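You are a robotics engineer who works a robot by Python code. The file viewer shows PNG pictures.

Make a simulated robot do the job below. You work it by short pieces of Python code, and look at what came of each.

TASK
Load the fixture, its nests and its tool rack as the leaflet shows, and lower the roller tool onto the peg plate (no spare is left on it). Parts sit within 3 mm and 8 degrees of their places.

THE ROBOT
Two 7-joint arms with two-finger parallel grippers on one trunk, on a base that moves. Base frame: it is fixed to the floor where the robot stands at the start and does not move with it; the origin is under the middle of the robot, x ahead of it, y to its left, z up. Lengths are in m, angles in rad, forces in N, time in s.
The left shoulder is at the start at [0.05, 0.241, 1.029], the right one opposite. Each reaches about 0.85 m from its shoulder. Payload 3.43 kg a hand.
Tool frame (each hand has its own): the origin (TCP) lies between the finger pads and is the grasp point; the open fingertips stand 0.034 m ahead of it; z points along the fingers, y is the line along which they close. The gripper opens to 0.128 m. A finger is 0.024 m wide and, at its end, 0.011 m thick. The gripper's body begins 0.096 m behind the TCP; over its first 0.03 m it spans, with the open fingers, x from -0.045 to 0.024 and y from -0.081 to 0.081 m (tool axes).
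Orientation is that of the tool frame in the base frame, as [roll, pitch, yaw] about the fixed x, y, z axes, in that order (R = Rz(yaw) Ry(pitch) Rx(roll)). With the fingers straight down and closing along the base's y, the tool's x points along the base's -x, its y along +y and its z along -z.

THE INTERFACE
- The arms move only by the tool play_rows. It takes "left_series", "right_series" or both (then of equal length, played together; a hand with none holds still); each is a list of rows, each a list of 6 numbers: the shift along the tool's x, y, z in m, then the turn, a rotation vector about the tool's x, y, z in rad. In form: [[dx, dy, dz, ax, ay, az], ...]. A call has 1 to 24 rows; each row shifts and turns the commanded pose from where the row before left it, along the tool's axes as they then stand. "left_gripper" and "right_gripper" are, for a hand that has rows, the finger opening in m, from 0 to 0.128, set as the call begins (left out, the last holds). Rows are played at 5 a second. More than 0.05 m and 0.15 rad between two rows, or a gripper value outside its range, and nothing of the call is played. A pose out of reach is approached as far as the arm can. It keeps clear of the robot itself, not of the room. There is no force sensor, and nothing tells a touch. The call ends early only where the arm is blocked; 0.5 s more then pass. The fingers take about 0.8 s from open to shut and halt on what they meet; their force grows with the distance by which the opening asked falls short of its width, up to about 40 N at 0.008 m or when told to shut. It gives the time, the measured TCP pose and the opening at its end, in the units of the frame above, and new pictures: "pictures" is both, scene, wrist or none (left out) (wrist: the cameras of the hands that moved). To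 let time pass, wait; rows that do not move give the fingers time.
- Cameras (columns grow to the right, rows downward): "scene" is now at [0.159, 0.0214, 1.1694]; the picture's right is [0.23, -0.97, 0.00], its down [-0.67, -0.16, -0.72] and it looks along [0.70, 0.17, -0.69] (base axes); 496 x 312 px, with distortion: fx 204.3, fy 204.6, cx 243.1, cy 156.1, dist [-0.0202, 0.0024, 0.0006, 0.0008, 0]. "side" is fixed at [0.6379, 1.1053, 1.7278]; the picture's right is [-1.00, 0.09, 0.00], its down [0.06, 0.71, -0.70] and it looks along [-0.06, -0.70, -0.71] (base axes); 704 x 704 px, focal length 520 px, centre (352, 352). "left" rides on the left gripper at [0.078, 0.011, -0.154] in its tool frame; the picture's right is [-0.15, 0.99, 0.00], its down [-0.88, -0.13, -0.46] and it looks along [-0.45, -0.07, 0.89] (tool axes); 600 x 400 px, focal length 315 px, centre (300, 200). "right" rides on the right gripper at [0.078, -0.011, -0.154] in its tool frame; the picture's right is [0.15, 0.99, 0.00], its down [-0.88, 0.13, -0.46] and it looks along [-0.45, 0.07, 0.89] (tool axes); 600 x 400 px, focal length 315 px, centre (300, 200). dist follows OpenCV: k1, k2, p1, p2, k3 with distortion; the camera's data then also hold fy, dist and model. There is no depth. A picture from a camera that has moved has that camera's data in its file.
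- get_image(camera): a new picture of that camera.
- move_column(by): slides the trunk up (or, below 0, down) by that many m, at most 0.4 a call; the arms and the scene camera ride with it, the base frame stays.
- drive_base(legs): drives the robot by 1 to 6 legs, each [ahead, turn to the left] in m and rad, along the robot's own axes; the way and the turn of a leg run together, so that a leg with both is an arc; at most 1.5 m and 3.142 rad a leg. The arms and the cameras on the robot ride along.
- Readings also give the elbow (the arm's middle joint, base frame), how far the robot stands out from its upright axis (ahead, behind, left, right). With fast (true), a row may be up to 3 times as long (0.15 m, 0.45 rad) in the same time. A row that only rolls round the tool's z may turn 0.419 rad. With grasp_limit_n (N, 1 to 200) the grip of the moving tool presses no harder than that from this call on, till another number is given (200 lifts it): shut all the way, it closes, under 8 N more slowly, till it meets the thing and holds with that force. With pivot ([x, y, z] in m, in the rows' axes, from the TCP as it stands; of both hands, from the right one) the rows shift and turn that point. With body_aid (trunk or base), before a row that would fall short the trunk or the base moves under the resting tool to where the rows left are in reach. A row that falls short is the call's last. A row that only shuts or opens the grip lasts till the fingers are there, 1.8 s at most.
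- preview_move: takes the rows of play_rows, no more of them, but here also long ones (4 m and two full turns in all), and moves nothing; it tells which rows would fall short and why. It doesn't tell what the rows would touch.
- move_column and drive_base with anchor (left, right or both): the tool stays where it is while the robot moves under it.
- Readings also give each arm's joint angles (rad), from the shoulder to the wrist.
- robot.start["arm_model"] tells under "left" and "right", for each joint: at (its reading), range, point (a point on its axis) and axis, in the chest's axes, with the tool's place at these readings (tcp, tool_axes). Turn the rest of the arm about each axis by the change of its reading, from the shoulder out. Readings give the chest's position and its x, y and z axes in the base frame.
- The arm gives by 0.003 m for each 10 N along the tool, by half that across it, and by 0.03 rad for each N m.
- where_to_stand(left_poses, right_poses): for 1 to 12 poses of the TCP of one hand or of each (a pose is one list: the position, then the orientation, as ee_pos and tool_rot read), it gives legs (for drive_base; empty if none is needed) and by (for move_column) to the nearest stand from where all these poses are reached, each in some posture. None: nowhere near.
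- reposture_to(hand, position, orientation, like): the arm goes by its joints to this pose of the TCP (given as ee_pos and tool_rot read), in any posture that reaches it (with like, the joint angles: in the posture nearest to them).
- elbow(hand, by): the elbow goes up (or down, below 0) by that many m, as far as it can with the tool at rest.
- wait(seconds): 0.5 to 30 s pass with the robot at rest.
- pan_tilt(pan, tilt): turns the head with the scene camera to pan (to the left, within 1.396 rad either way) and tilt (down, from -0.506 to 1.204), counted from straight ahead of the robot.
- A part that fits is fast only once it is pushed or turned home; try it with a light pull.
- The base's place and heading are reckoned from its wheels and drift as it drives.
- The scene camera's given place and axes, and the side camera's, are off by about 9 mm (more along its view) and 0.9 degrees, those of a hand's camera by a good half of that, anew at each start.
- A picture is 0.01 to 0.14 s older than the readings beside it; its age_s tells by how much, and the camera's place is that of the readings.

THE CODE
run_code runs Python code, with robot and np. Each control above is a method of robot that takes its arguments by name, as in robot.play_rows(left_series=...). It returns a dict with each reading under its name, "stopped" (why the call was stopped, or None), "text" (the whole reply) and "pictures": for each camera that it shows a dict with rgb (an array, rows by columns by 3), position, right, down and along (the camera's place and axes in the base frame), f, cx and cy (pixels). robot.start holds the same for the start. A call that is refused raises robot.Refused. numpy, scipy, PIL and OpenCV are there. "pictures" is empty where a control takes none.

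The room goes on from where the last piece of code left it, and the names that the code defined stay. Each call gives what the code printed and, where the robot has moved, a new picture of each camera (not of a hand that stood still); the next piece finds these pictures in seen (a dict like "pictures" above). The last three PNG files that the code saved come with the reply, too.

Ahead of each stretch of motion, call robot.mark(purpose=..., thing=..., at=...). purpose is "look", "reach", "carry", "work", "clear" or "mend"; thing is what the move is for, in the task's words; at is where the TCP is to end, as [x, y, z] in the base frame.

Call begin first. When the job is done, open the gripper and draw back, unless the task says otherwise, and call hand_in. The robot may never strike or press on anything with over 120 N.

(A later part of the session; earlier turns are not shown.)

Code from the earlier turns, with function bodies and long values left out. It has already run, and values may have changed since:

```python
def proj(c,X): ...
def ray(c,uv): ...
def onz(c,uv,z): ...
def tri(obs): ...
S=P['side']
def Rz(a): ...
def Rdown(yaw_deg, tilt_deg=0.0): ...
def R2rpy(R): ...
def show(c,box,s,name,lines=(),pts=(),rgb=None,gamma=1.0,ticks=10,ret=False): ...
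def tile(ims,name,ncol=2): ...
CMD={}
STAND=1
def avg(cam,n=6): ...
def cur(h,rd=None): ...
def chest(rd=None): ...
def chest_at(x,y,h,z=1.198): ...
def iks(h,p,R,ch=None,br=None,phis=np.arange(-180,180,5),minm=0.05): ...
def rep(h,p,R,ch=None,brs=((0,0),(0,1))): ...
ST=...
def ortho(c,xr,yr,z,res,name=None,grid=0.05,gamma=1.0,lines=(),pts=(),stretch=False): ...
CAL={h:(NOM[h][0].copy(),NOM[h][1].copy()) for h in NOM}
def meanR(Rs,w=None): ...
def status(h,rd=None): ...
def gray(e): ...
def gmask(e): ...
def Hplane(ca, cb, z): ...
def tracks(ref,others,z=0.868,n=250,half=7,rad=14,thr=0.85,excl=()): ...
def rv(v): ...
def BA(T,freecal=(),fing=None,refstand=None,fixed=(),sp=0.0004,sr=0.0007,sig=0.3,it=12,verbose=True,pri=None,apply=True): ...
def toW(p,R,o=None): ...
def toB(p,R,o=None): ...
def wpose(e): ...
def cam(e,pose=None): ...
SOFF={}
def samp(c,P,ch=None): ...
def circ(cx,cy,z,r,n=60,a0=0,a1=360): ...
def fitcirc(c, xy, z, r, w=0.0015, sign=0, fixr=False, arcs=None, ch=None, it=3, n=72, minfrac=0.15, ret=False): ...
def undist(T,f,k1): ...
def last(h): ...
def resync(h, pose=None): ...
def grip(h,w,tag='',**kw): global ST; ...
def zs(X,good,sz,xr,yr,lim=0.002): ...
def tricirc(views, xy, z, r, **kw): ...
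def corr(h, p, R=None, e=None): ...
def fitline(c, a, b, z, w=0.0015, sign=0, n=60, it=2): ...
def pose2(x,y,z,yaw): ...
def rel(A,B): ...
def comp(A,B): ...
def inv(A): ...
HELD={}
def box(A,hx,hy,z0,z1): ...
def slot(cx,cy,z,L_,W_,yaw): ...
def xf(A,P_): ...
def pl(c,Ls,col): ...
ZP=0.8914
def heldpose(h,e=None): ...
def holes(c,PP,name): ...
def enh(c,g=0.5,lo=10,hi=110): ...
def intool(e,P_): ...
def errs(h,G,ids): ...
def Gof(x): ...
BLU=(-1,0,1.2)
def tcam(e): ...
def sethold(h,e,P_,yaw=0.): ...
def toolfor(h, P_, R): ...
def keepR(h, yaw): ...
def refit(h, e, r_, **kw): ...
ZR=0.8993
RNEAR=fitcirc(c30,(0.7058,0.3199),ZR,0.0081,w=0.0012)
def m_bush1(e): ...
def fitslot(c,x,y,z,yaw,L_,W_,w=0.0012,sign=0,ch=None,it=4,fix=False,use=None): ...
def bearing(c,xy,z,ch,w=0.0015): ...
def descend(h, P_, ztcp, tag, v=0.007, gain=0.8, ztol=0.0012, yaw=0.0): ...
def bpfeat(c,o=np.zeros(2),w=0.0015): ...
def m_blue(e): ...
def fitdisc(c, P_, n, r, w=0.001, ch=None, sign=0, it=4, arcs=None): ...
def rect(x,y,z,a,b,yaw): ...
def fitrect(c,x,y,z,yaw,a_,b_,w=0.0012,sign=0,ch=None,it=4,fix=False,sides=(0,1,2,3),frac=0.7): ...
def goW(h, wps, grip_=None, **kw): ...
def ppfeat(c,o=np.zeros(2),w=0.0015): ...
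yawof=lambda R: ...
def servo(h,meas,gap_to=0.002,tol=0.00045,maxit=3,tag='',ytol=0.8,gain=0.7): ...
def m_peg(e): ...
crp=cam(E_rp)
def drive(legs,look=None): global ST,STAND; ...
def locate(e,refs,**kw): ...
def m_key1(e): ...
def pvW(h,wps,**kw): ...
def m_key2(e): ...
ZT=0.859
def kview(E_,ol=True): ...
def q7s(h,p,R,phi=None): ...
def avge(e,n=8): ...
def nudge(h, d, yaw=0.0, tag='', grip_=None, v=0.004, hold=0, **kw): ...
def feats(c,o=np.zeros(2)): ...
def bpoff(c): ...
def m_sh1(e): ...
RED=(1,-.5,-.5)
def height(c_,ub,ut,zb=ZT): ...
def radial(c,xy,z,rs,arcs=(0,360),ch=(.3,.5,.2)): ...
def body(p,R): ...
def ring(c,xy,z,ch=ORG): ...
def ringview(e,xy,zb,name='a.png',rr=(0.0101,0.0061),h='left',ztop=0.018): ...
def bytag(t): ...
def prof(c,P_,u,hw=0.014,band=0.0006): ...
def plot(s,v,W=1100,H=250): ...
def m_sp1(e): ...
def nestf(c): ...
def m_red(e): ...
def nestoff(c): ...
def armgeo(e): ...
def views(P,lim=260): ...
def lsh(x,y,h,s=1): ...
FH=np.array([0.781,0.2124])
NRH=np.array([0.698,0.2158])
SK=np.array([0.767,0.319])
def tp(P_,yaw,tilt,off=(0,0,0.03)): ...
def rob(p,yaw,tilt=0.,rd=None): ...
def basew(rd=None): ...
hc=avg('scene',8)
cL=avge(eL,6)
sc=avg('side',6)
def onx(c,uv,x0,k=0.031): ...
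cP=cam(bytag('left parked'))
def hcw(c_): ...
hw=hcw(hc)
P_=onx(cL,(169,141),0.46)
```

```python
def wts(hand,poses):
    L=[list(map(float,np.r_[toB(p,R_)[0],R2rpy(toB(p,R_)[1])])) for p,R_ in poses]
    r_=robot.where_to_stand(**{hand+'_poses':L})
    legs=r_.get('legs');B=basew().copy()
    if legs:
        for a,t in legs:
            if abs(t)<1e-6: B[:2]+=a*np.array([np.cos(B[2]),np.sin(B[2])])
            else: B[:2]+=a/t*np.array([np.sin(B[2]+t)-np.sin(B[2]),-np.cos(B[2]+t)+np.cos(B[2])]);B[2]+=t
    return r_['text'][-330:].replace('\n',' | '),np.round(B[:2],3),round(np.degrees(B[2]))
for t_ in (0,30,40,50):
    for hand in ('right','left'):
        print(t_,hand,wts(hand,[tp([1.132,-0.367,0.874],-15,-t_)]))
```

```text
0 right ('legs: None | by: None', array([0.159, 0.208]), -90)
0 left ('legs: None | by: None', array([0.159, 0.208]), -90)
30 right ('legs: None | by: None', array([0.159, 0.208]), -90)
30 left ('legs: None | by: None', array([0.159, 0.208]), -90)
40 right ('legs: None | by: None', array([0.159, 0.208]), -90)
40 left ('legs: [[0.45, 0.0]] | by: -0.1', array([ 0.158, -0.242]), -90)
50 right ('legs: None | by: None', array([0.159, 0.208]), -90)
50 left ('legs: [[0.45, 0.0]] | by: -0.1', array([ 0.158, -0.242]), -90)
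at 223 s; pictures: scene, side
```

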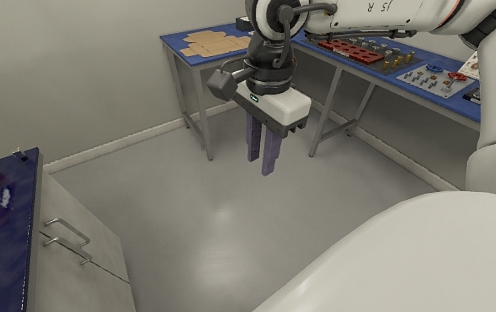

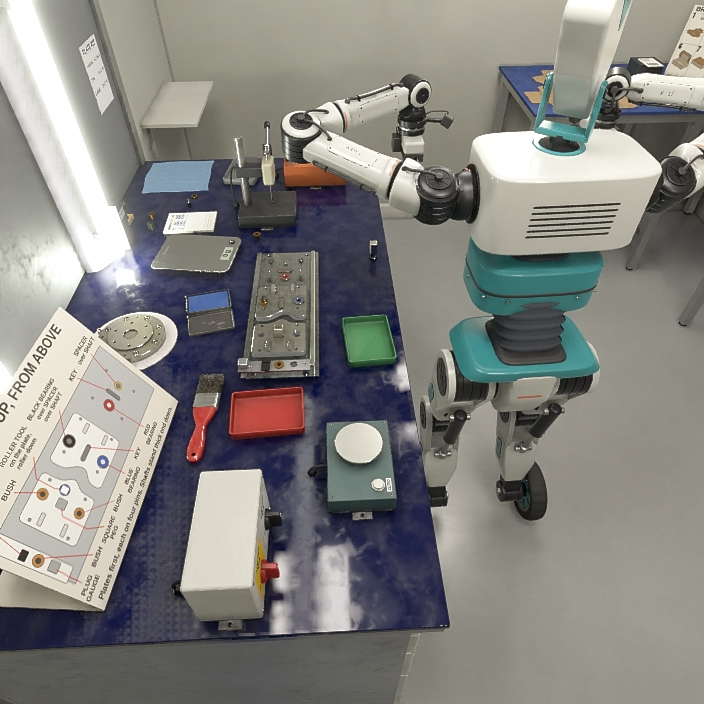

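```python
for P_ in ([0.95,0.1],[1.0,0.1],[1.05,0.1],[0.95,-0.2],[1.0,-0.2],[1.03,-0.2],[0.95,-0.45],[1.0,-0.45],[1.02,-0.489],[1.0,0.5]):
    for hand in ('left','right'):
        print(P_,hand,wts(hand,[tp([*P_,0.874],180,0)]))
```

```text
[0.95, 0.1] left ('legs: [] | by: 0.0', array([0.159, 0.208]), -90)
[0.95, 0.1] right ('legs: None | by: None', array([0.159, 0.208]), -90)
[1.0, 0.1] left ('legs: None | by: None', array([0.159, 0.208]), -90)
[1.0, 0.1] right ('legs: None | by: None', array([0.159, 0.208]), -90)
[1.05, 0.1] left ('legs: None | by: None', array([0.159, 0.208]), -90)
[1.05, 0.1] right ('legs: None | by: None', array([0.159, 0.208]), -90)
[0.95, -0.2] left ('legs: [[0.375, 0.0]] | by: 0.0', array([ 0.158, -0.167]), -90)
[0.95, -0.2] right ('legs: None | by: None', array([0.159, 0.208]), -90)
[1.0, -0.2] left ('legs: None | by: None', array([0.159, 0.208]), -90)
[1.0, -0.2] right ('legs: None | by: None', array([0.159, 0.208]), -90)
[1.03, -0.2] left ('legs: None | by: None', array([0.159, 0.208]), -90)
[1.03, -0.2] right ('legs: None | by: None', array([0.159, 0.208]), -90)
[0.95, -0.45] left ('legs: [[0.525, 0.0]] | by: 0.0', array([ 0.157, -0.317]), -90)
[0.95, -0.45] right ('legs: None | by: None', array([0.159, 0.208]), -90)
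[1.0, -0.45] left ('legs: None | by: None', array([0.159, 0.208]), -90)
[1.0, -0.45] right ('legs: None | by: None', array([0.159, 0.208]), -90)
[1.02, -0.489] left ('legs: None | by: None', array([0.159, 0.208]), -90)
[1.02, -0.489] right ('legs: None | by: None', array([0.159, 0.208]), -90)
[1.0, 0.5] left ('legs: None | by: None', array([0.159, 0.208]), -90)
[1.0, 0.5] right ('legs: None | by: None', array([0.159, 0.208]), -90)
at 223 s; pictures: scene, side
```

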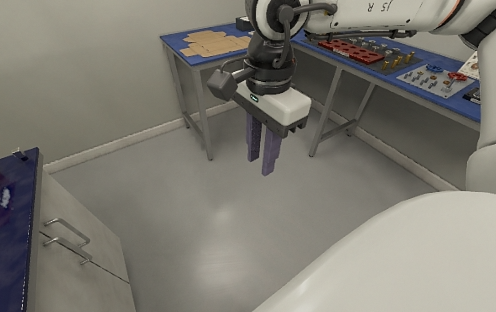

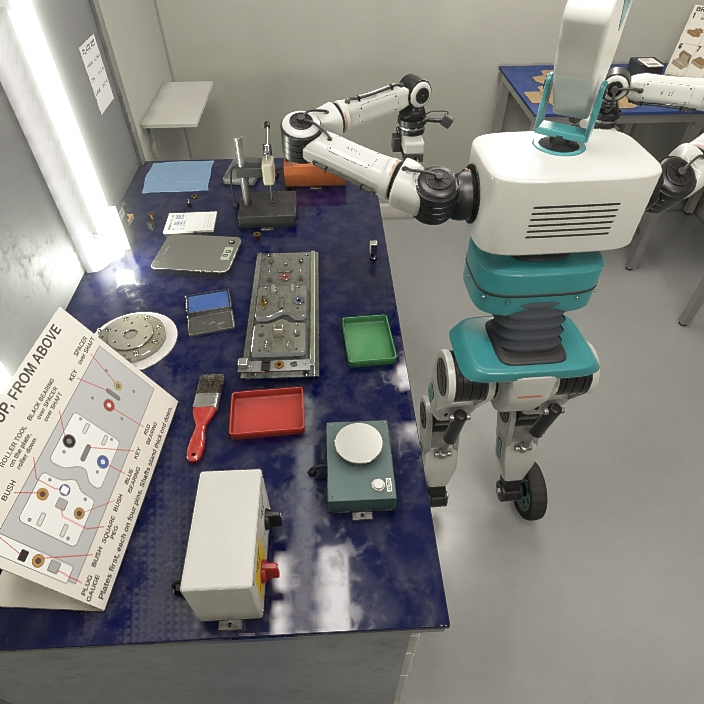

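```python
for y_ in np.arange(0.0,-1.0,-0.075):
    print(round(y_,3),wts('left',[tp([0.95,y_,0.874],180,0)]))
```

```text
0.0 ('legs: [] | by: 0.0', array([0.159, 0.208]), -90)
-0.075 ('legs: [[0.375, 0.0], [0.0, 0.262]] | by: 0.0', array([ 0.158, -0.167]), -75)
-0.15 ('legs: [[0.375, 0.0]] | by: 0.0', array([ 0.158, -0.167]), -90)
-0.225 ('legs: [[0.375, 0.0]] | by: 0.0', array([ 0.158, -0.167]), -90)
-0.3 ('legs: [[0.375, 0.0]] | by: 0.0', array([ 0.158, -0.167]), -90)
-0.375 ('legs: [[0.45, 0.0]] | by: 0.0', array([ 0.158, -0.242]), -90)
-0.45 ('legs: [[0.525, 0.0]] | by: 0.0', array([ 0.157, -0.317]), -90)
-0.525 ('legs: [[0.6, 0.0]] | by: 0.0', array([ 0.157, -0.392]), -90)
-0.6 ('legs: [[0.6, 0.0]] | by: -0.1', array([ 0.157, -0.392]), -90)
-0.675 ('legs: [[0.0, 0.063], [1.2023, 0.0], [0.0, 0.461]] | by: 0.0', array([ 0.231, -0.992]), -60)
-0.75 ('legs: [[0.0, 0.063], [1.2023, 0.0], [0.0, 0.461]] | by: 0.0', array([ 0.231, -0.992]), -60)
-0.825 ('legs: [[0.0, 0.063], [1.2023, 0.0], [0.0, 0.199]] | by: 0.0', array([ 0.231, -0.992]), -75)
-0.9 ('legs: [[0.0, 0.063], [1.2023, 0.0], [0.0, 0.199]] | by: 0.0', array([ 0.231, -0.992]), -75)
-0.975 ('legs: [[0.0, 0.063], [1.2023, 0.0], [0.0, -0.063]] | by: 0.0', array([ 0.231, -0.992]), -90)
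at 223 s; pictures: scene, side
```

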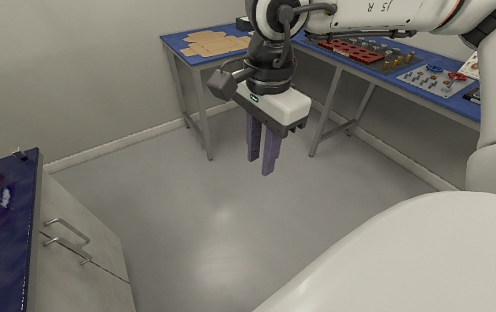

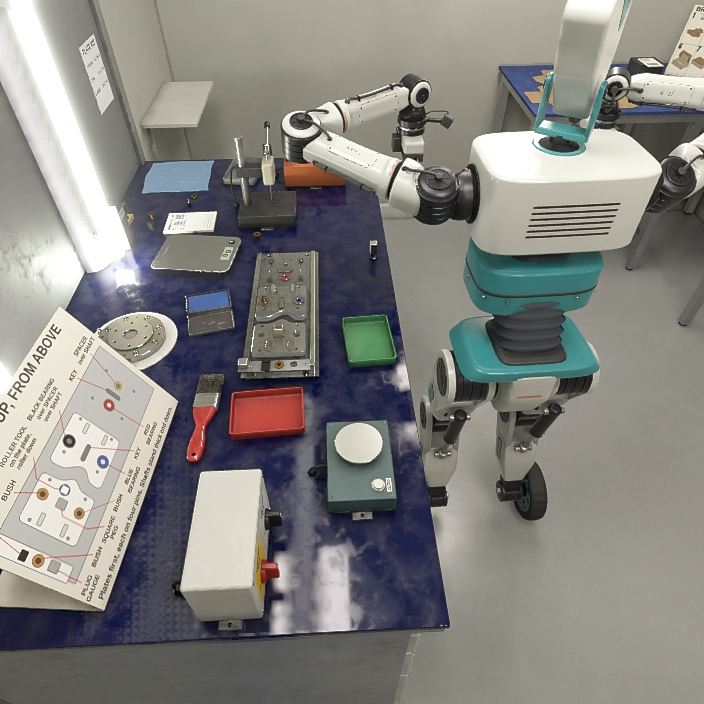

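```python
B=basew();T=np.array([0.162,-0.19]);d=T-B[:2];a=np.arctan2(d[1],d[0]);al=np.radians(20);L_=np.linalg.norm(d)*al/np.sin(al)
robot.mark(purpose='reach',thing='plug gauge',at=[0.442,-0.671,0.93])
es=drive([[0,a-al-B[2]],[L_,2*al],[0,0-(a+al)]])
print(basew(),ST['trunk travel left (down, up)'])
tile([es['left']['rgb'],es['right']['rgb']],'a.png')
hc=avg('scene',8);show(hc,(0,0,496,312),2.4,'b.png',ticks=50)
```

```text
None [0.1624, -0.1889, 0.002] [0.1616, -0.188, 1.1989] [0.416, 0.28, 0.562, 0.562] 229.3
left t=229.3 pos [0.512  0.0493 1.0606] err mm [-1.6  1.3  0.7] mrad [-3.6 -4.  -0.3] open 0.0351 q [ 1.94  1.06 -1.64  2.19  1.87 -1.67  2.69] el [0.37 0.31 1.26] stop None
right t=229.3 pos [ 0.5101 -0.4238  1.0623] err mm [-4.8 -1.6  1.7] mrad [ 1.8 -2.  -2. ] open 0.0347 q [ 2.17  1.03 -1.9   2.19 -1.21  1.56 -0.48] el [ 0.36 -0.69  1.29] stop None
[ 0.1607 -0.1937 -0.0031] [-0.371, 0.03]
at 229 s; pictures: scene, right, left, side, a.png, b.png
```

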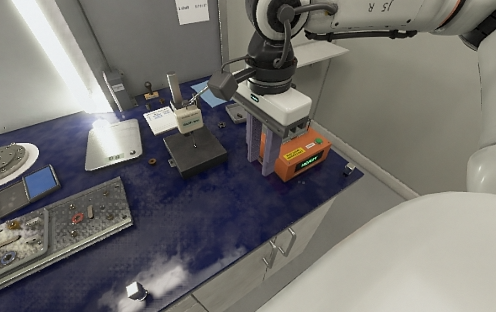

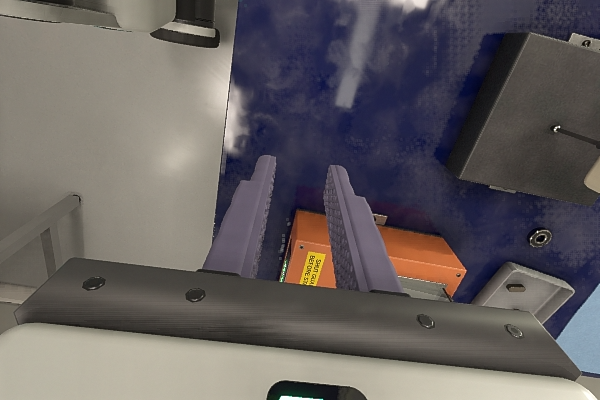

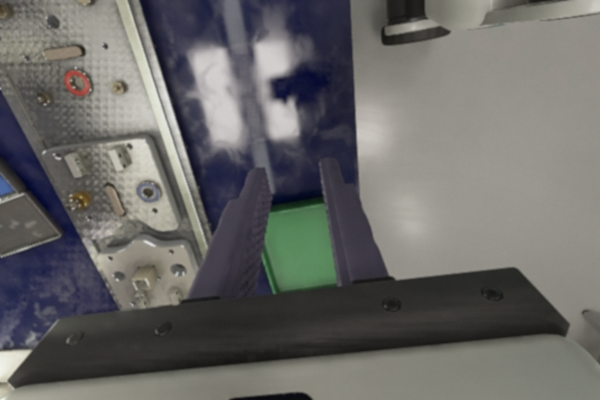

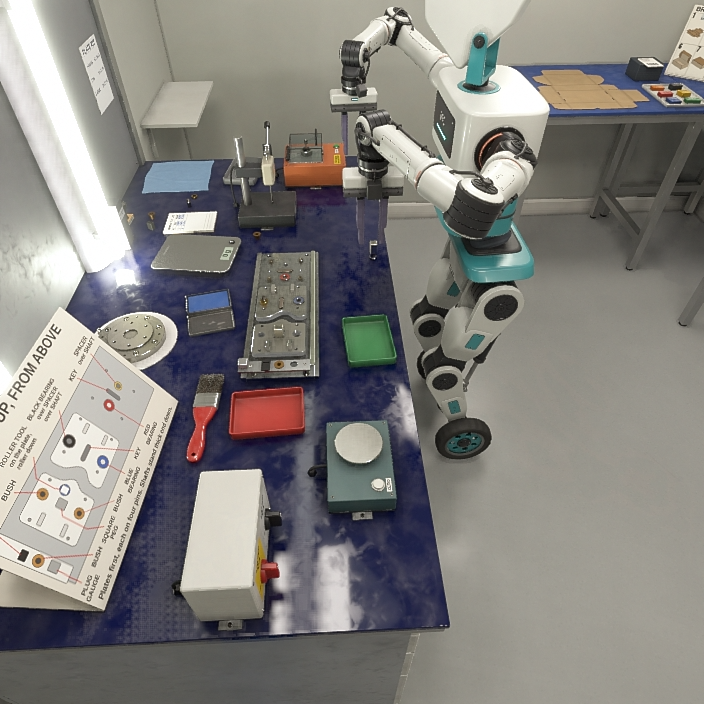

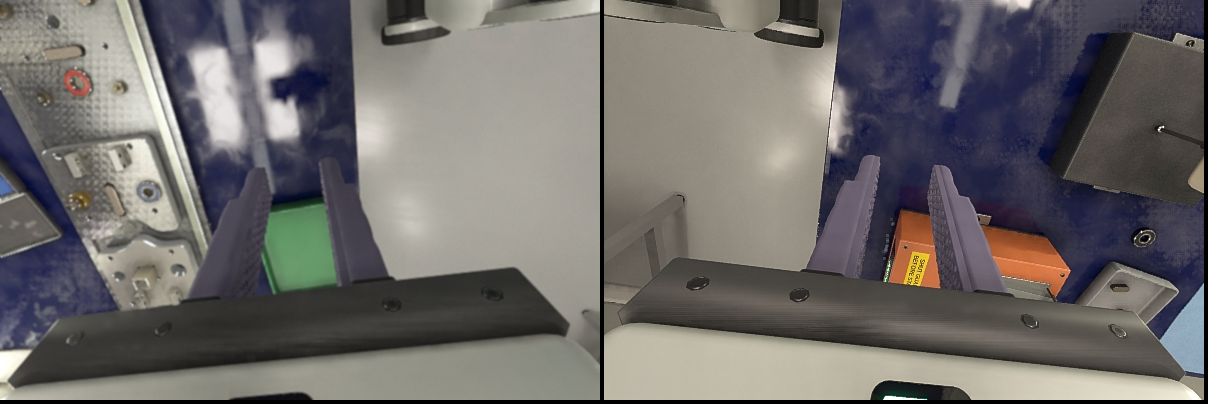

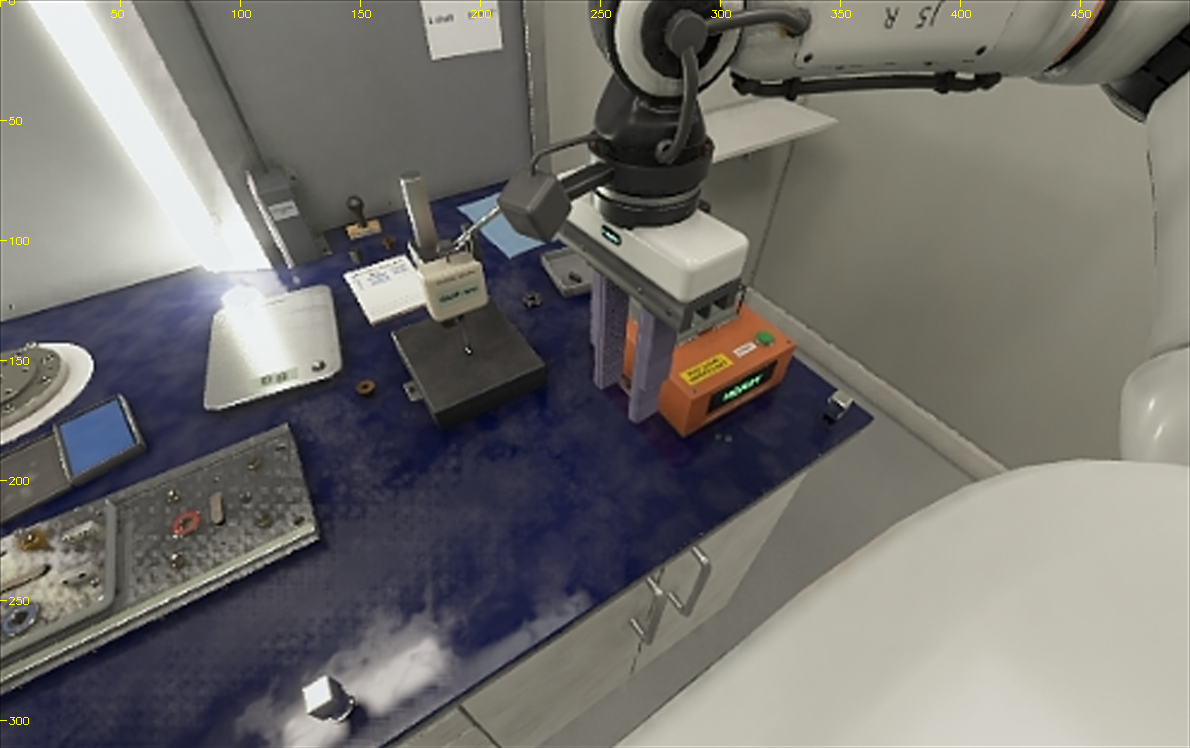

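```python
def regfit(pairs,apply=True):
    # pairs: (seen xy, true xy) in the present world estimate; updates SOFF of this stand
    A_=np.array([p[0][:2] for p in pairs]);B_=np.array([p[1][:2] for p in pairs]);a=A_-A_.mean(0);b=B_-B_.mean(0)
    th=np.arctan2((a[:,0]*b[:,1]-a[:,1]*b[:,0]).sum(),(a*b).sum()) if len(pairs)>1 else 0.;M=Rz(th)[:2,:2];t=B_.mean(0)-M@A_.mean(0)
    print('before mm',np.round((B_-A_)*1000,1).tolist(),'turn mrad %.1f'%(th*1000),'resid',np.round((B_-A_@M.T-t)*1000,1).tolist())
    if apply: o=SOFF[STAND];SOFF[STAND]=np.r_[M@o[:2]+t,o[2]+th];print('SOFF',SOFF[STAND],'base',basew())
eL,eR=es['left'],es['right'];cL=avge(eL,8);cR=avge(eR,6)
ortho(enh(cL,0.9,20,230),(0.66,0.81),(-0.12,0.26),ZP,0.00035,'a.png',grid=0.02)
def bfit(c,uv,z,ch):
    p=onz(c,uv,z)[:2];return bearing(c,p,z,ch,w=0.002)[0]
r_=bfit(cL,(78,82),0.8742,RED);b_=bfit(cL,(149,191),0.8945,BLU);print(r_,b_)
n_=fitcirc(cL,onz(cL,(178.5,270.5),ZP)[:2],ZP,0.0108,w=0.002,sign=1);print(n_)
print('black',onz(cR,(540.5,238.5),0.8665))
hw=hcw(hc);print('plug',onz(hw,(351,165.5),0.91),onz(sc,(365.3,151),0.91), 'roller',onz(hw,(131.5,288),0.912))
```

```text
[ 0.7303 -0.0356  0.0123  0.0001] [0.6944 0.0898 0.012  0.0002]
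[0.702  0.2072 0.0104 0.0002]
black [ 0.8535 -0.5287  0.8665]
plug [ 0.4417 -0.7088  0.91  ] [ 0.4362 -0.6908  0.91  ] roller [ 0.4859 -0.1265  0.912 ]
at 229 s; pictures: a.png
```

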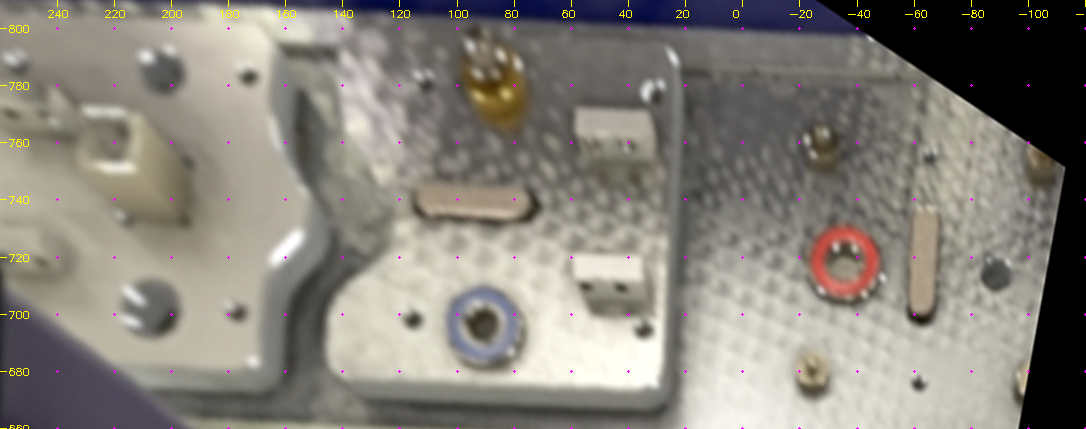

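```python
regfit([(r_,(0.7281,-0.027)),(b_,(0.6915,0.0979)),(n_,NRH)])
cL,cR=cam(eL),cam(eR);hw=hcw(hc)
print('black',onz(cR,(540.5,238.5),0.8665))
print('plug',onz(hw,(351,165.5),0.91),onz(sc,(365.3,151),0.91), 'roller',onz(hw,(131.5,288),0.912),'red in head',onz(hw,(77.5,218),0.8742),'black in head',onz(hw,(222,124.5),0.8665))
sc=avg('side',10)
u=proj(cam(crp) if 'rd' in crp else crp,np.r_[RNEAR[:2],ZR]);print(u)
tile([show(hc,(338,155,364,181),18,None,ticks=5),show(sc,(352,143,378,169),18,None,ticks=5),ortho(enh(crp,0.8,20,220),(0.68,0.84),(0.28,0.36),ZR,0.00034,grid=0.02),show(S,(10,535,80,590),8,None,ticks=10)],'a.png')
```

```text
before mm [[-2.2, 8.6], [-2.9, 8.1], [-4.0, 8.6]] turn mrad 7.2 resid [[-0.1, 0.0], [0.1, -0.2], [-0.1, 0.2]]
SOFF [-0.0031 -0.0007  0.0022] base [ 0.1597 -0.1892  0.0042]
black [ 0.8557 -0.5245  0.8665]
plug [ 0.4444 -0.7022  0.91  ] [ 0.4362 -0.6908  0.91  ] roller [ 0.4844 -0.1197  0.912 ] red in head [ 0.7295 -0.0346  0.8742] black in head [ 0.8628 -0.5251  0.8665]
[ 728.9342 -376.2823]
at 229 s; pictures: a.png
```

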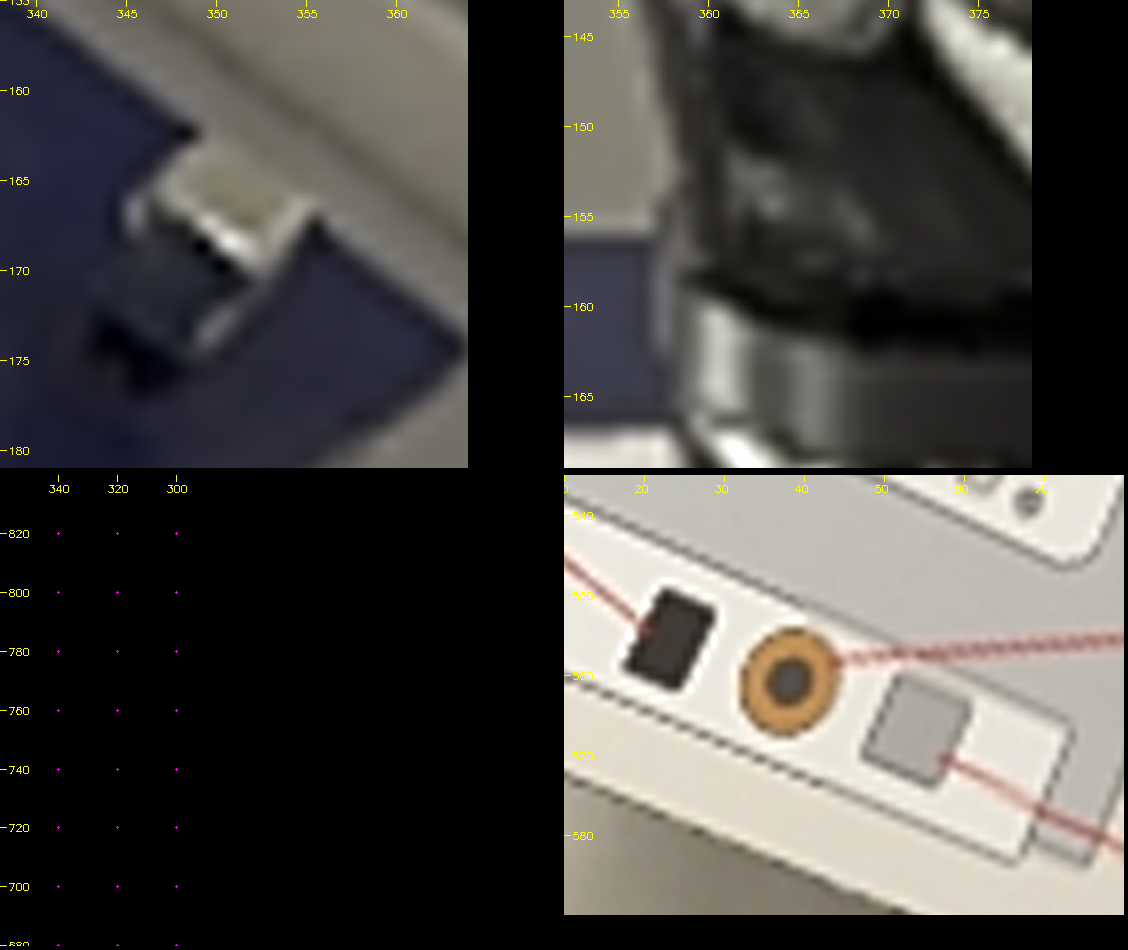

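```python
def sync(h):
    # fold a constant bias after a drive into the commanded pose
    p,R=cur(h);print('bias',np.round((p-CMD[h][0])*1000,1))
sync('right');sync('left')
wps=[(np.array([0.45,-0.60,1.04]),Rdown(90),0.05),(np.array([0.441,-0.688,0.985]),Rdown(90))]
print(pvW('right',wps+[(np.array([0.441,-0.688,0.93]),Rdown(90))]))
e=goW('right',wps,0.045,tag='over plug',v=0.035,hold=1)
c=avge(e,6);u=proj(c,[0.441,-0.688,0.9]);show(c,(u[0]-60,u[1]-45,u[0]+60,u[1]+45),9,'a.png',ticks=10);print(wpose(e)[0],c['position'])
```

```text
bias [-5.  -1.2  2.3]
bias [-1.8  0.9  0.6]
every row is in reach
right t=231.9 pos [ 0.437  -0.691   0.9843] err mm [-5.  -4.3 -0.4] mrad [3.9 1.8 0.9] open 0.0454 q [ 2.13  1.89 -1.92  2.07 -1.63  1.81 -1.37] el [ 0.15 -0.73  1.15] stop None
[ 0.4351 -0.6922  0.9843] [ 0.4235 -0.6106  1.1469]
at 232 s; pictures: scene, right, side, a.png
```

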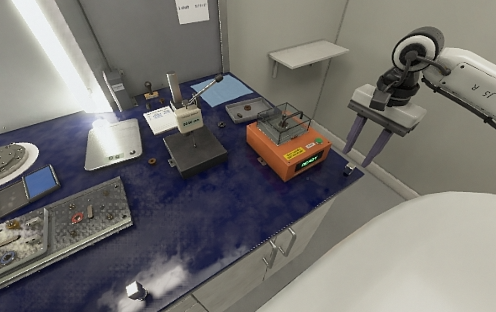

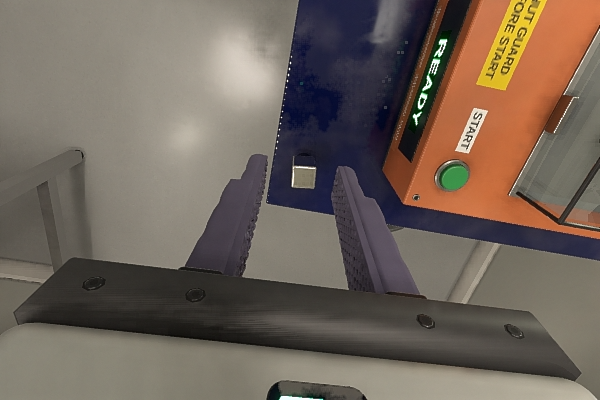

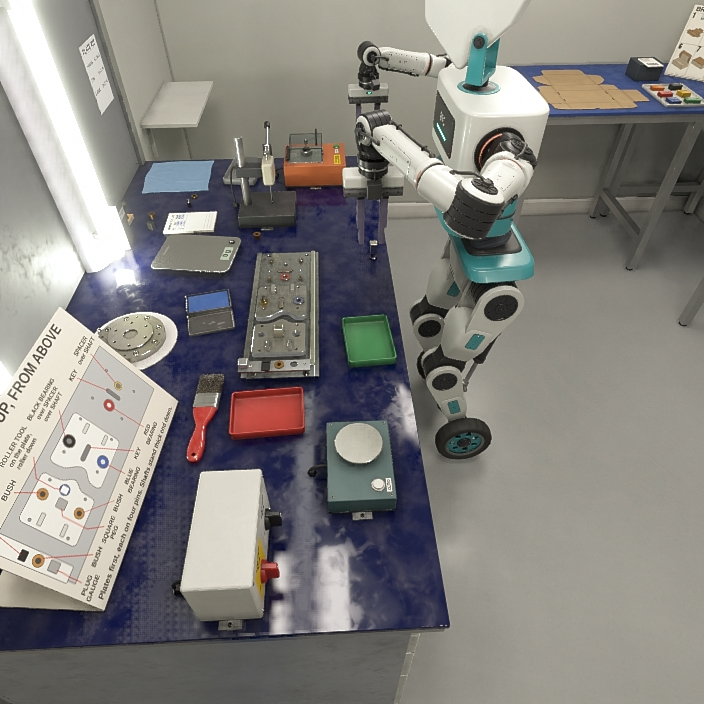

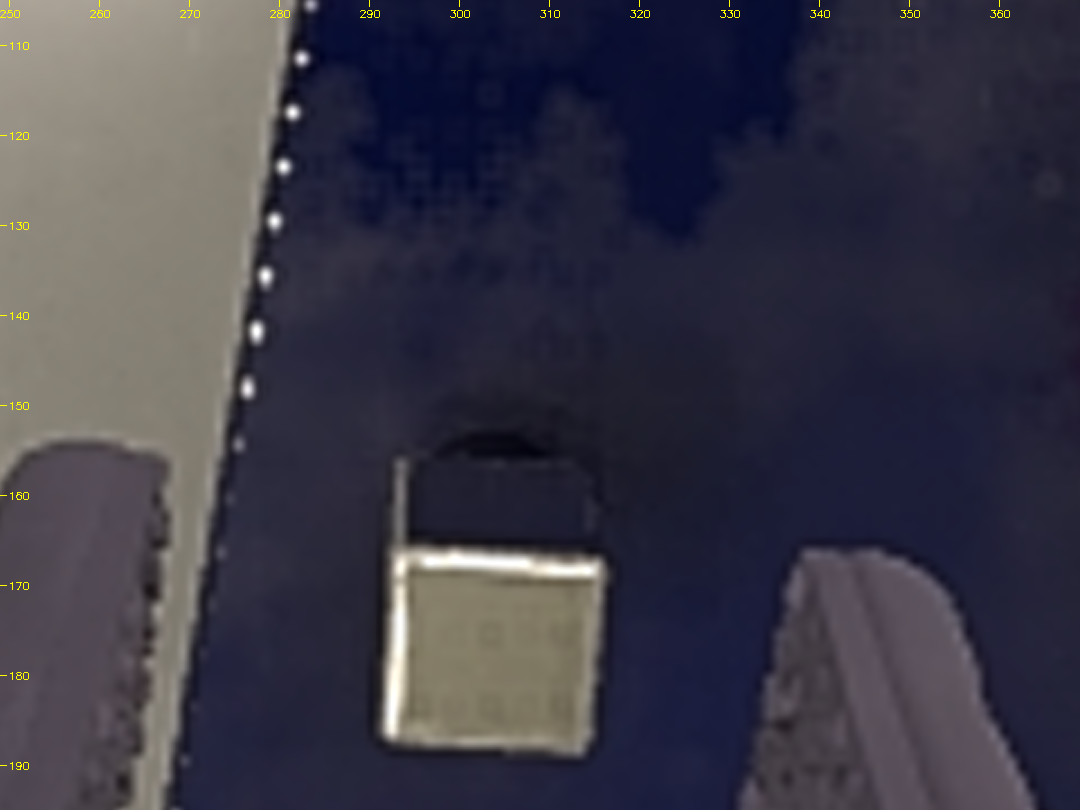

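```python
ePl=e
F_=onz(c,(304.5,152.8),ZT);v=F_[:2]-c['position'][:2];v/=np.linalg.norm(v);Cn=F_[:2]+v*0.0075;print('centre by foot',Cn)
for z in (0.895,0.90,0.905,0.91,0.915):
    p=onz(c,(303.7,177.5),z);f=fitrect(c,p[0],p[1],z,4,0.0175,0.0175,w=0.0015,sign=-1);print(z,f.round(4))
zs=np.linspace(0.87,0.91,81)
print('head bottom',[ (z,onz(c,(304,155.8),z).round(4)) for z in (0.875,0.88,0.885)])
hc2=avg('scene',8);hw=hcw(hc2);print(tri([(c,(303.7,177.5)),(hw,(351.2,165.7))]),tri([(c,(454,177)),(hw,(319,141.3))]),tri([(c,(268,203)),(hw,(364,174.3))]))
```

```text
centre by foot [ 0.4418 -0.7116]
0.895 [ 0.4413 -0.7147  4.976   0.0201  0.0201  0.0001]
0.9 [ 0.4409 -0.7126  4.9306  0.0197  0.0197  0.0001]
0.905 [ 0.4406 -0.7106  5.0261  0.0193  0.0193  0.0001]
0.91 [ 0.4402 -0.7085  4.9748  0.0189  0.0189  0.0001]
0.915 [ 0.4399 -0.7064  4.9532  0.0185  0.0185  0.0001]
head bottom [(0.875, array([ 0.4395, -0.7019,  0.875 ])), (0.88, array([ 0.4392, -0.7002,  0.88  ])), (0.885, array([ 0.4389, -0.6985,  0.885 ]))]
(array([ 0.4433, -0.7104,  0.9024]), [array([ 3.4, -0.8]), array([1.1, 0.4])]) (array([ 0.55  , -0.6827,  0.9303]), [array([1.5, 0.4]), array([0.2, 0.3])]) (array([ 0.4146, -0.7618,  0.8579]), [array([ 3. , -1.3]), array([1.3, 0.2])])
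at 232 s; pictures: none, as the robot has not moved
```

```python
CMD['right']=(CMD['right'][0]+[-0.0045,-0.0025,0.0005],CMD['right'][1])
CMD['left']=(CMD['left'][0]+[-0.0016,0.001,0.0006],CMD['left'][1])
PL=np.array([0.4408,-0.7116,0.9025]);R1=Rdown(95)
e=goW('right',[(np.r_[PL[:2],0.96],R1,0.012),(np.r_[PL[:2],0.923],R1)],0.036,tag='at plug',v=0.018,hold=1)
c=avge(e,4);f=fitrect(c,PL[0],PL[1],PL[2],5,0.0195,0.0195,w=0.002,sign=-1);print(f,intool(e,np.r_[f[:2],PL[2]]),yawof(wpose(e)[1]))
obs=[]
for c_ in (cam(ePl),c):
    f_=fitrect(c_,PL[0],PL[1],PL[2],5,0.0195,0.0195,w=0.002,sign=-1);obs.append((c_,proj(c_,np.r_[f_[:2],PL[2]])))
print(tri(obs))
u=proj(c,PL);show(c,(u[0]-50,u[1]-50,u[0]+50,u[1]+30),10,'a.png',ticks=10,gamma=0.7)
```

```text
right t=233.5 pos [ 0.4418 -0.7103  0.9228] err mm [ 0.  -0.1 -0.2] mrad [-0.8 -3.2 -3.9] open 0.0354 q [ 2.02  1.9  -2.04  2.   -1.72  1.59 -1.52] el [ 0.14 -0.73  1.15] stop None
[ 0.4409 -0.7117  4.671   0.0186  0.0196  0.0001] [0.0001 0.0007 0.02  ] 94.78992479295285
(array([ 0.4405, -0.71  ,  0.9064]), [array([ 0., -0.]), array([-0.,  0.])])
at 234 s; pictures: scene, right, side, a.png
```

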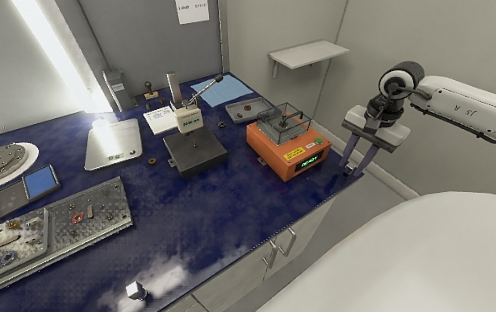

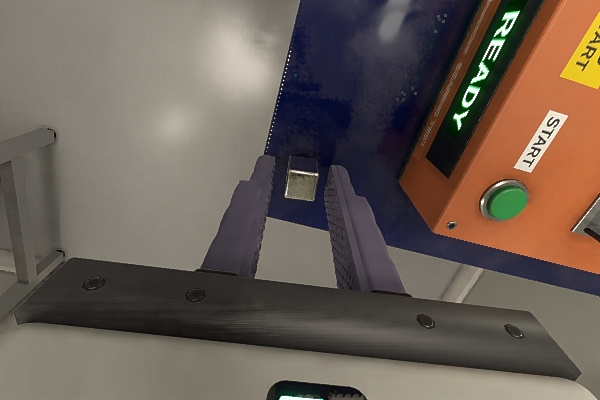

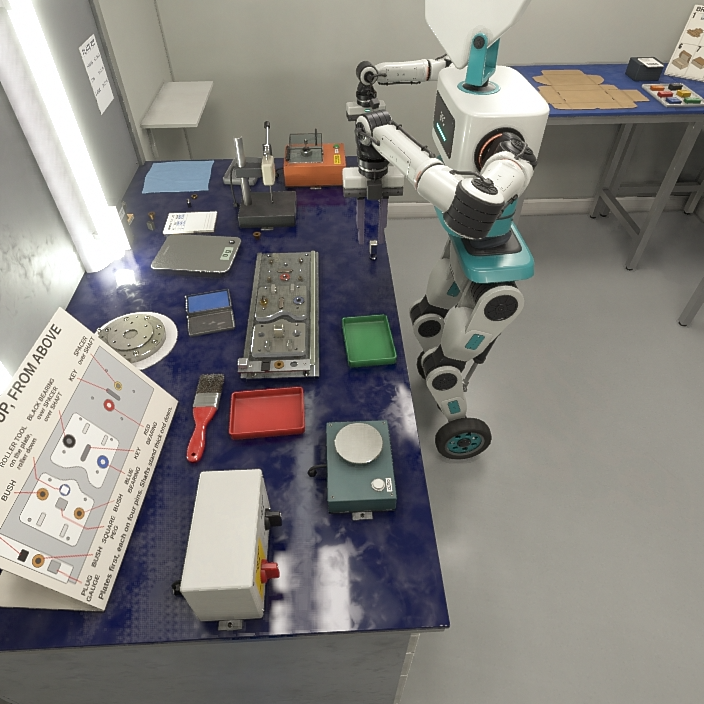

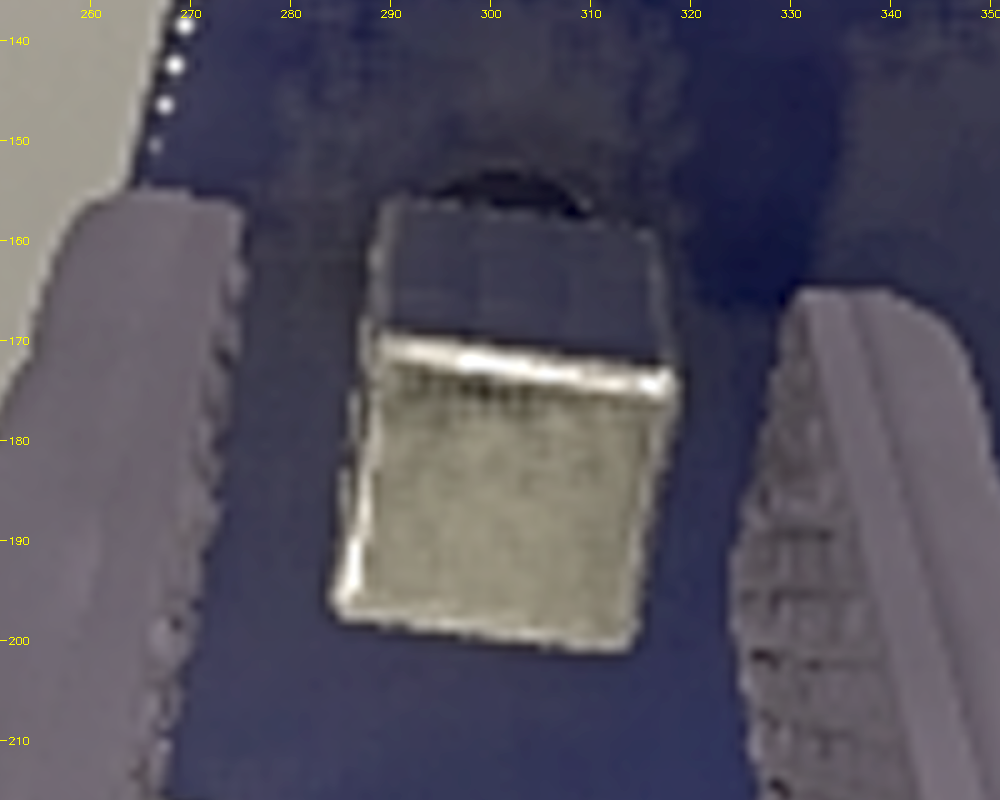

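```python
e=grip('right',0.0,'plug gripped',grasp_limit_n=20);c=avge(e,8);A=wpose(e)
for r__ in (0.0075,0.0079):
    f=fitcirc(c,(0.4405,-0.7110),ZT,r__,w=0.001,sign=1,arcs=[(60,130)],fixr=True,ch=(0.2,0.2,0.6),n=144);print(f,intool(e,np.r_[f[:2],ZT]))
for z in (0.9025,0.905):
    f=fitrect(c,PL[0],PL[1],z,5,0.0195,0.0195,w=0.0015,sign=-1,sides=(1,3));print(z,f,intool(e,np.r_[f[:2],z]))
u=proj(c,PL);show(enh(c,0.7,0,150),(u[0]-30,u[1]-45,u[0]+30,u[1]+25),14,'a.png',ticks=5)
```

```text
right t=234.9 pos [ 0.4418 -0.7104  0.9228] err mm [-0.1 -0.1 -0.3] mrad [-1.2 -2.8 -3.8] open 0.019 q [ 2.02  1.9  -2.04  2.   -1.72  1.59 -1.52] el [ 0.14 -0.73  1.15] stop None
[ 0.4405 -0.7119  0.0075  0.0001] [-0.      0.0002  0.0634]
[ 0.4405 -0.7123  0.0079  0.0001] [-0.0004  0.0002  0.0634]
0.9025 [ 0.4408 -0.7116  4.1707  0.0195  0.0196  0.0001] [0.0002 0.0007 0.0199]
0.905 [ 0.4407 -0.7105  4.26    0.0195  0.0193  0.0001] [0.0014 0.0007 0.0174]
at 235 s; pictures: scene, right, side, a.png
```

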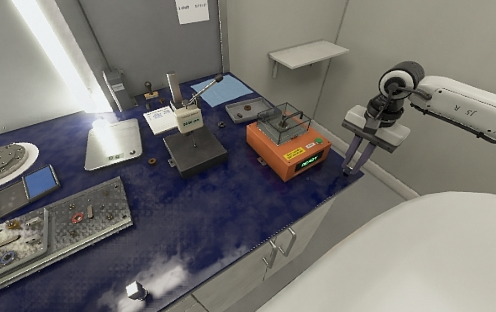

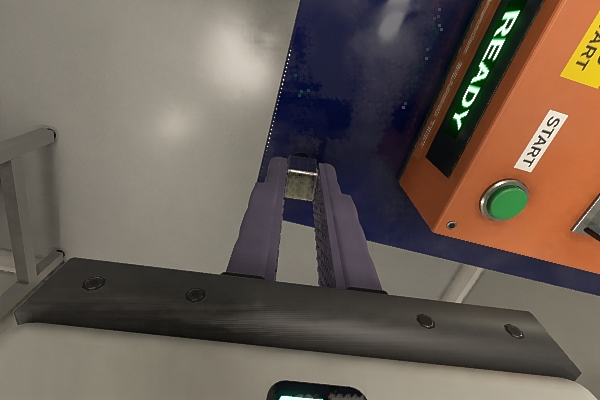

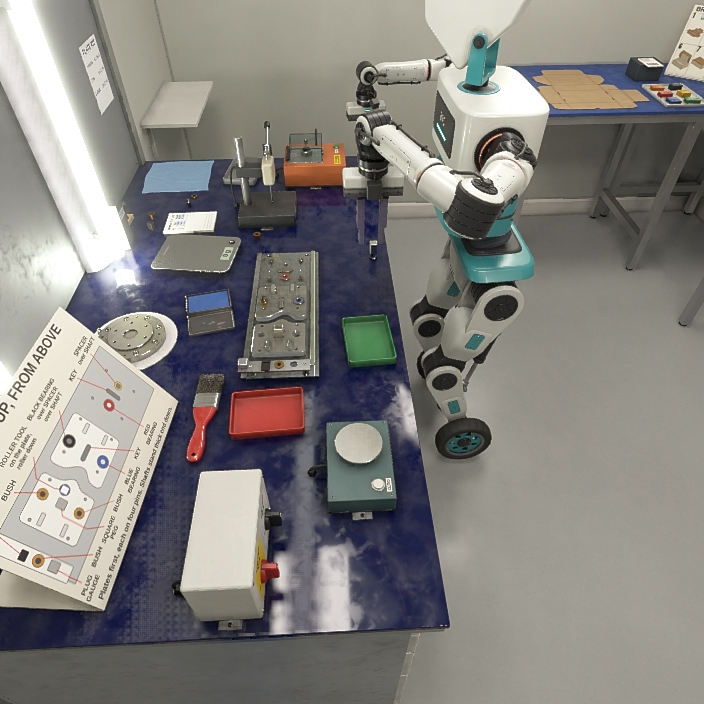

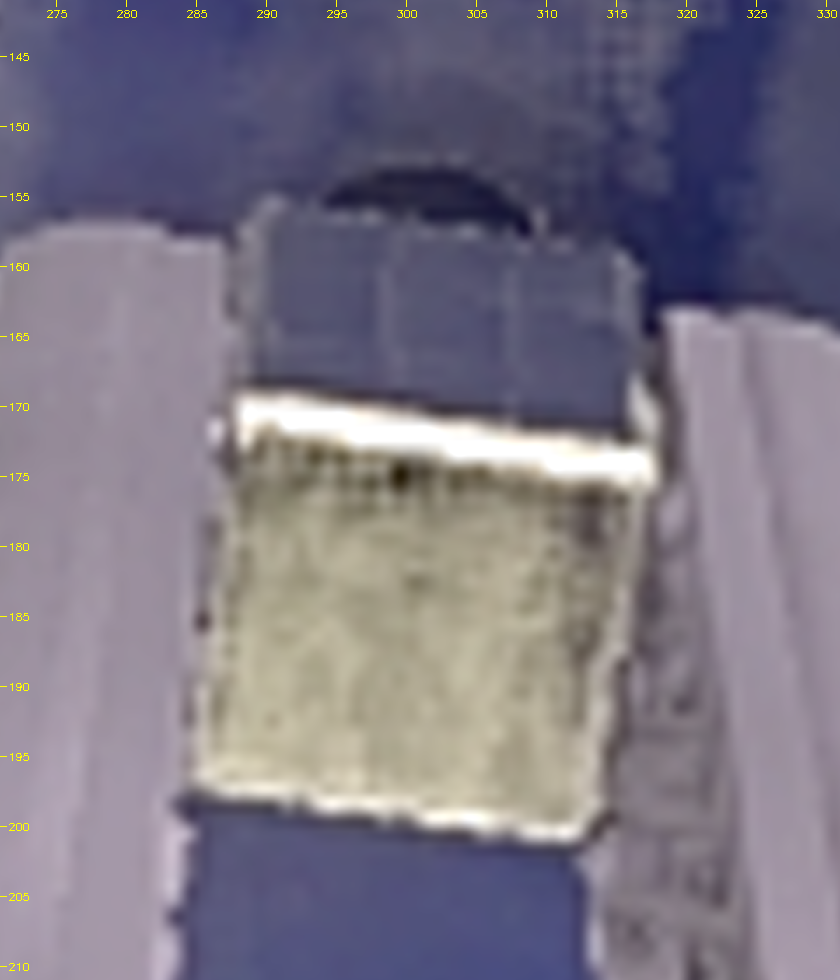

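```python
HELD['right']=(np.array([0.0,0.0002,0.0634]),A[1].T@Rz(np.radians(yawof(A[1]))))
def qat(h,p,R_,ch,ang=105):
    s=[o for o in iks(h,p,R_,ch,br=(0,0),minm=-1) if o['phi']>0]
    if not s: return None
    o=min(s,key=lambda o:abs(o['phi']-ang));return o['phi'],np.round(o['q'],2).tolist(),np.round(o['el'],3).tolist(),round(o['m'],2)
print(qat('right',*cur('right'),chest(),80),ST['right_joint angles'])
for hd in (70,76):
    ch=chest_at(0.16,-0.189,hd,1.2);print(hd,lsh(0.16,-0.189,hd,-1))
    for nm,(p,R_) in [('rnear267',tp([*RNEAR[:2],ZR],267.6,0,(0,0,0.0634))),('rnear177',tp([*RNEAR[:2],ZR],177.6,0,(0,0,0.0634))),('rnear in',tp([*RNEAR[:2],ZR-0.014],177.6,0,(0,0,0.0634))),('bush2',tp([0.81,-0.242,0.874],90,0)),('far',tp([*FH,0.9],180,0)),('bush3',tp([1.132,-0.367,0.874],-35,-45)),('near',tp([*NRH,0.9],50,-45)),('sock90',tp([*SK,0.92],88,-45)),('sock0',tp([*SK,0.92],-2,-45))]:
        print('   %-9s'%nm,rep('right',p,R_,ch)[:60],qat('right',p,R_,ch))
```

```text
(80, [-1.87, 1.29, 1.67, 2.0, 1.57, -1.36, 1.64], [0.148, -0.733, 1.22], np.float64(-0.72)) [2.025, 1.899, -2.04, 1.997, -1.716, 1.593, -1.522]
70 [ 0.4038 -0.2245]
   rnear267  d=0.622 az=  -9 (0, 0) - | (0, 1) - None
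   rnear177  d=0.622 az=  -9 (0, 0) - | (0, 1) - None
   rnear in  d=0.623 az=  -9 (0, 0) - | (0, 1) - None
   bush2     d=0.411 az= -72 (0, 0) -125..-10 105..125 | (0, 1) -125..5 1 (105, [-1.07, 0.92, 1.21, 1.8, 1.29, -1.69, 2.41], [0.596, -0.451, 1.111], np.float64(0.08))
   far       d=0.578 az= -21 (0, 0) -180..-35 45..175 | (0, 1) -160..-35  (105, [1.36, 0.73, -1.21, 0.79, 1.31, -1.62, 1.25], [0.667, -0.066, 1.157], np.float64(0.39))
   bush3     d=0.592 az= -73 (0, 0) -180..-50 45..175 | (0, 1) -180..-35  (105, [-0.1, 1.26, 0.28, 0.64, 0.55, -0.99, -2.01], [0.687, -0.316, 1.11], np.float64(0.99))
   near      d=0.361 az= -10 (0, 0) -155..-155 60..175 | (0, 1) 60..120 (105, [0.69, 1.06, -0.89, 2.01, 0.44, -1.31, -1.92], [0.69, -0.207, 1.081], np.float64(0.7))
   sock90    d=0.512 az= -25 (0, 0) -180..-35 55..70 115..175 | (0, 1) -1 (105, [0.99, 1.0, -0.96, 1.29, 1.37, -0.81, 2.97], [0.695, -0.162, 1.11], np.float64(0.03))
   sock0     d=0.585 az=   2 (0, 0) -180..-120 40..175 | (0, 1) -180..-12 (105, [1.32, 0.3, -1.3, 0.72, 0.49, -1.59, -1.47], [0.574, 0.026, 1.13], np.float64(0.42))
76 [ 0.4061 -0.1988]
   rnear267  d=0.599 az= -16 (0, 0) -180..-35 45..175 | (0, 1) -160..-35  (105, [1.49, 0.53, -1.28, 0.53, 1.32, -1.64, -0.22], [0.61, 0.035, 1.184], np.float64(0.37))
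   rnear177  d=0.599 az= -16 (0, 0) -180..-35 45..175 | (0, 1) -160..-35  (105, [1.49, 0.53, -1.28, 0.53, 1.32, -1.64, 1.35], [0.61, 0.035, 1.184], np.float64(0.37))
   rnear in  d=0.599 az= -16 (0, 0) -180..-35 40..175 | (0, 1) -160..-35  (105, [1.46, 0.53, -1.27, 0.53, 1.31, -1.62, 1.35], [0.609, 0.035, 1.177], np.float64(0.39))
   bush2     d=0.411 az= -82 (0, 0) -125..-10 110..125 | (0, 1) -125..-5  (105, [-1.15, 0.77, 1.32, 1.8, 1.29, -1.69, 2.35], [0.584, -0.438, 1.111], np.float64(-0.0))
   far       d=0.557 az= -28 (0, 0) -150..-30 50..150 | (0, 1) -150..-30  (105, [1.27, 0.94, -1.12, 0.98, 1.31, -1.64, 1.31], [0.685, -0.072, 1.15], np.float64(0.37))
   bush3     d=0.591 az= -82 (0, 0) -180..-45 15..20 60..175 | (0, 1) -18 (105, [-0.52, 1.22, 0.72, 0.64, 0.56, -0.96, -2.05], [0.684, -0.304, 1.11], np.float64(0.63))
   near      d=0.339 az= -18 (0, 0) -160..-150 70..170 | (0, 1) 70..120 (105, [0.35, 1.15, -0.55, 2.1, 0.42, -1.32, -1.92], [0.692, -0.206, 1.079], np.float64(0.69))
   sock90    d=0.493 az= -33 (0, 0) -180..-30 60..65 120..175 | (0, 1) -1 (105, [0.74, 1.15, -0.7, 1.4, 1.35, -0.82, 3.0], [0.7, -0.164, 1.107], np.float64(0.0))
   sock0     d=0.560 az=  -4 (0, 0) -180..-120 -65..-60 45..175 | (0, 1)  (105, [1.26, 0.52, -1.25, 0.96, 0.49, -1.68, -1.42], [0.605, 0.026, 1.122], np.float64(0.32))
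at 235 s; pictures: none, as the robot has not moved
```

```python
def match(e):
    h=e['hand'];rd=e['rd'];q=np.array(rd[h+'_joint angles']);s=iks(h,*cur(h,rd),chest(rd),minm=-1);o=min(s,key=lambda o:np.abs(o['q']-q).max());return o['phi'],o['br'],round(np.abs(o['q']-q).max(),2)
for t_ in ('plug gripped','peg over pocket','at blue','at red','at spacer1','at shaft1'): print(t_,match(bytag(t_)),armgeo(bytag(t_)))
print(robot.start['arm_model']['right']['range'])
```

```text
plug gripped (95, (1, 1), np.float64(0.03)) right d=0.364 az= -51 dz=-0.039 tilt= 0  left -0.247 up -0.023 ang 85
peg over pocket (70, (0, 1), np.float64(0.0)) right d=0.587 az=  25 dz=-0.011 tilt= 0  left -0.079 up 0.026 ang 108
at blue (70, (0, 1), np.float64(0.01)) right d=0.407 az=  13 dz=-0.067 tilt= 0  left -0.216 up 0.077 ang 110
at red (100, (1, 0), np.float64(0.02)) left d=0.546 az=  84 dz=-0.065 tilt= 0  left 0.136 up -0.022 ang 81
at spacer1 (90, (1, 0), np.float64(0.03)) left d=0.598 az=  86 dz=-0.067 tilt= 8  left 0.065 up -0.004 ang 87
at shaft1 (70, (0, 0), np.float64(0.02)) left d=0.582 az=  18 dz=-0.058 tilt= 0  left 0.086 up 0.033 ang 111
[[-1.15192, 2.96706], [-0.40143, 2.56563], [-2.56563, 2.56563], [0.03491, 2.51327], [-2.86234, 2.86234], [-2.00713, 2.00713], [-3.00197, 3.00197]]
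at 235 s; pictures: none, as the robot has not moved
```

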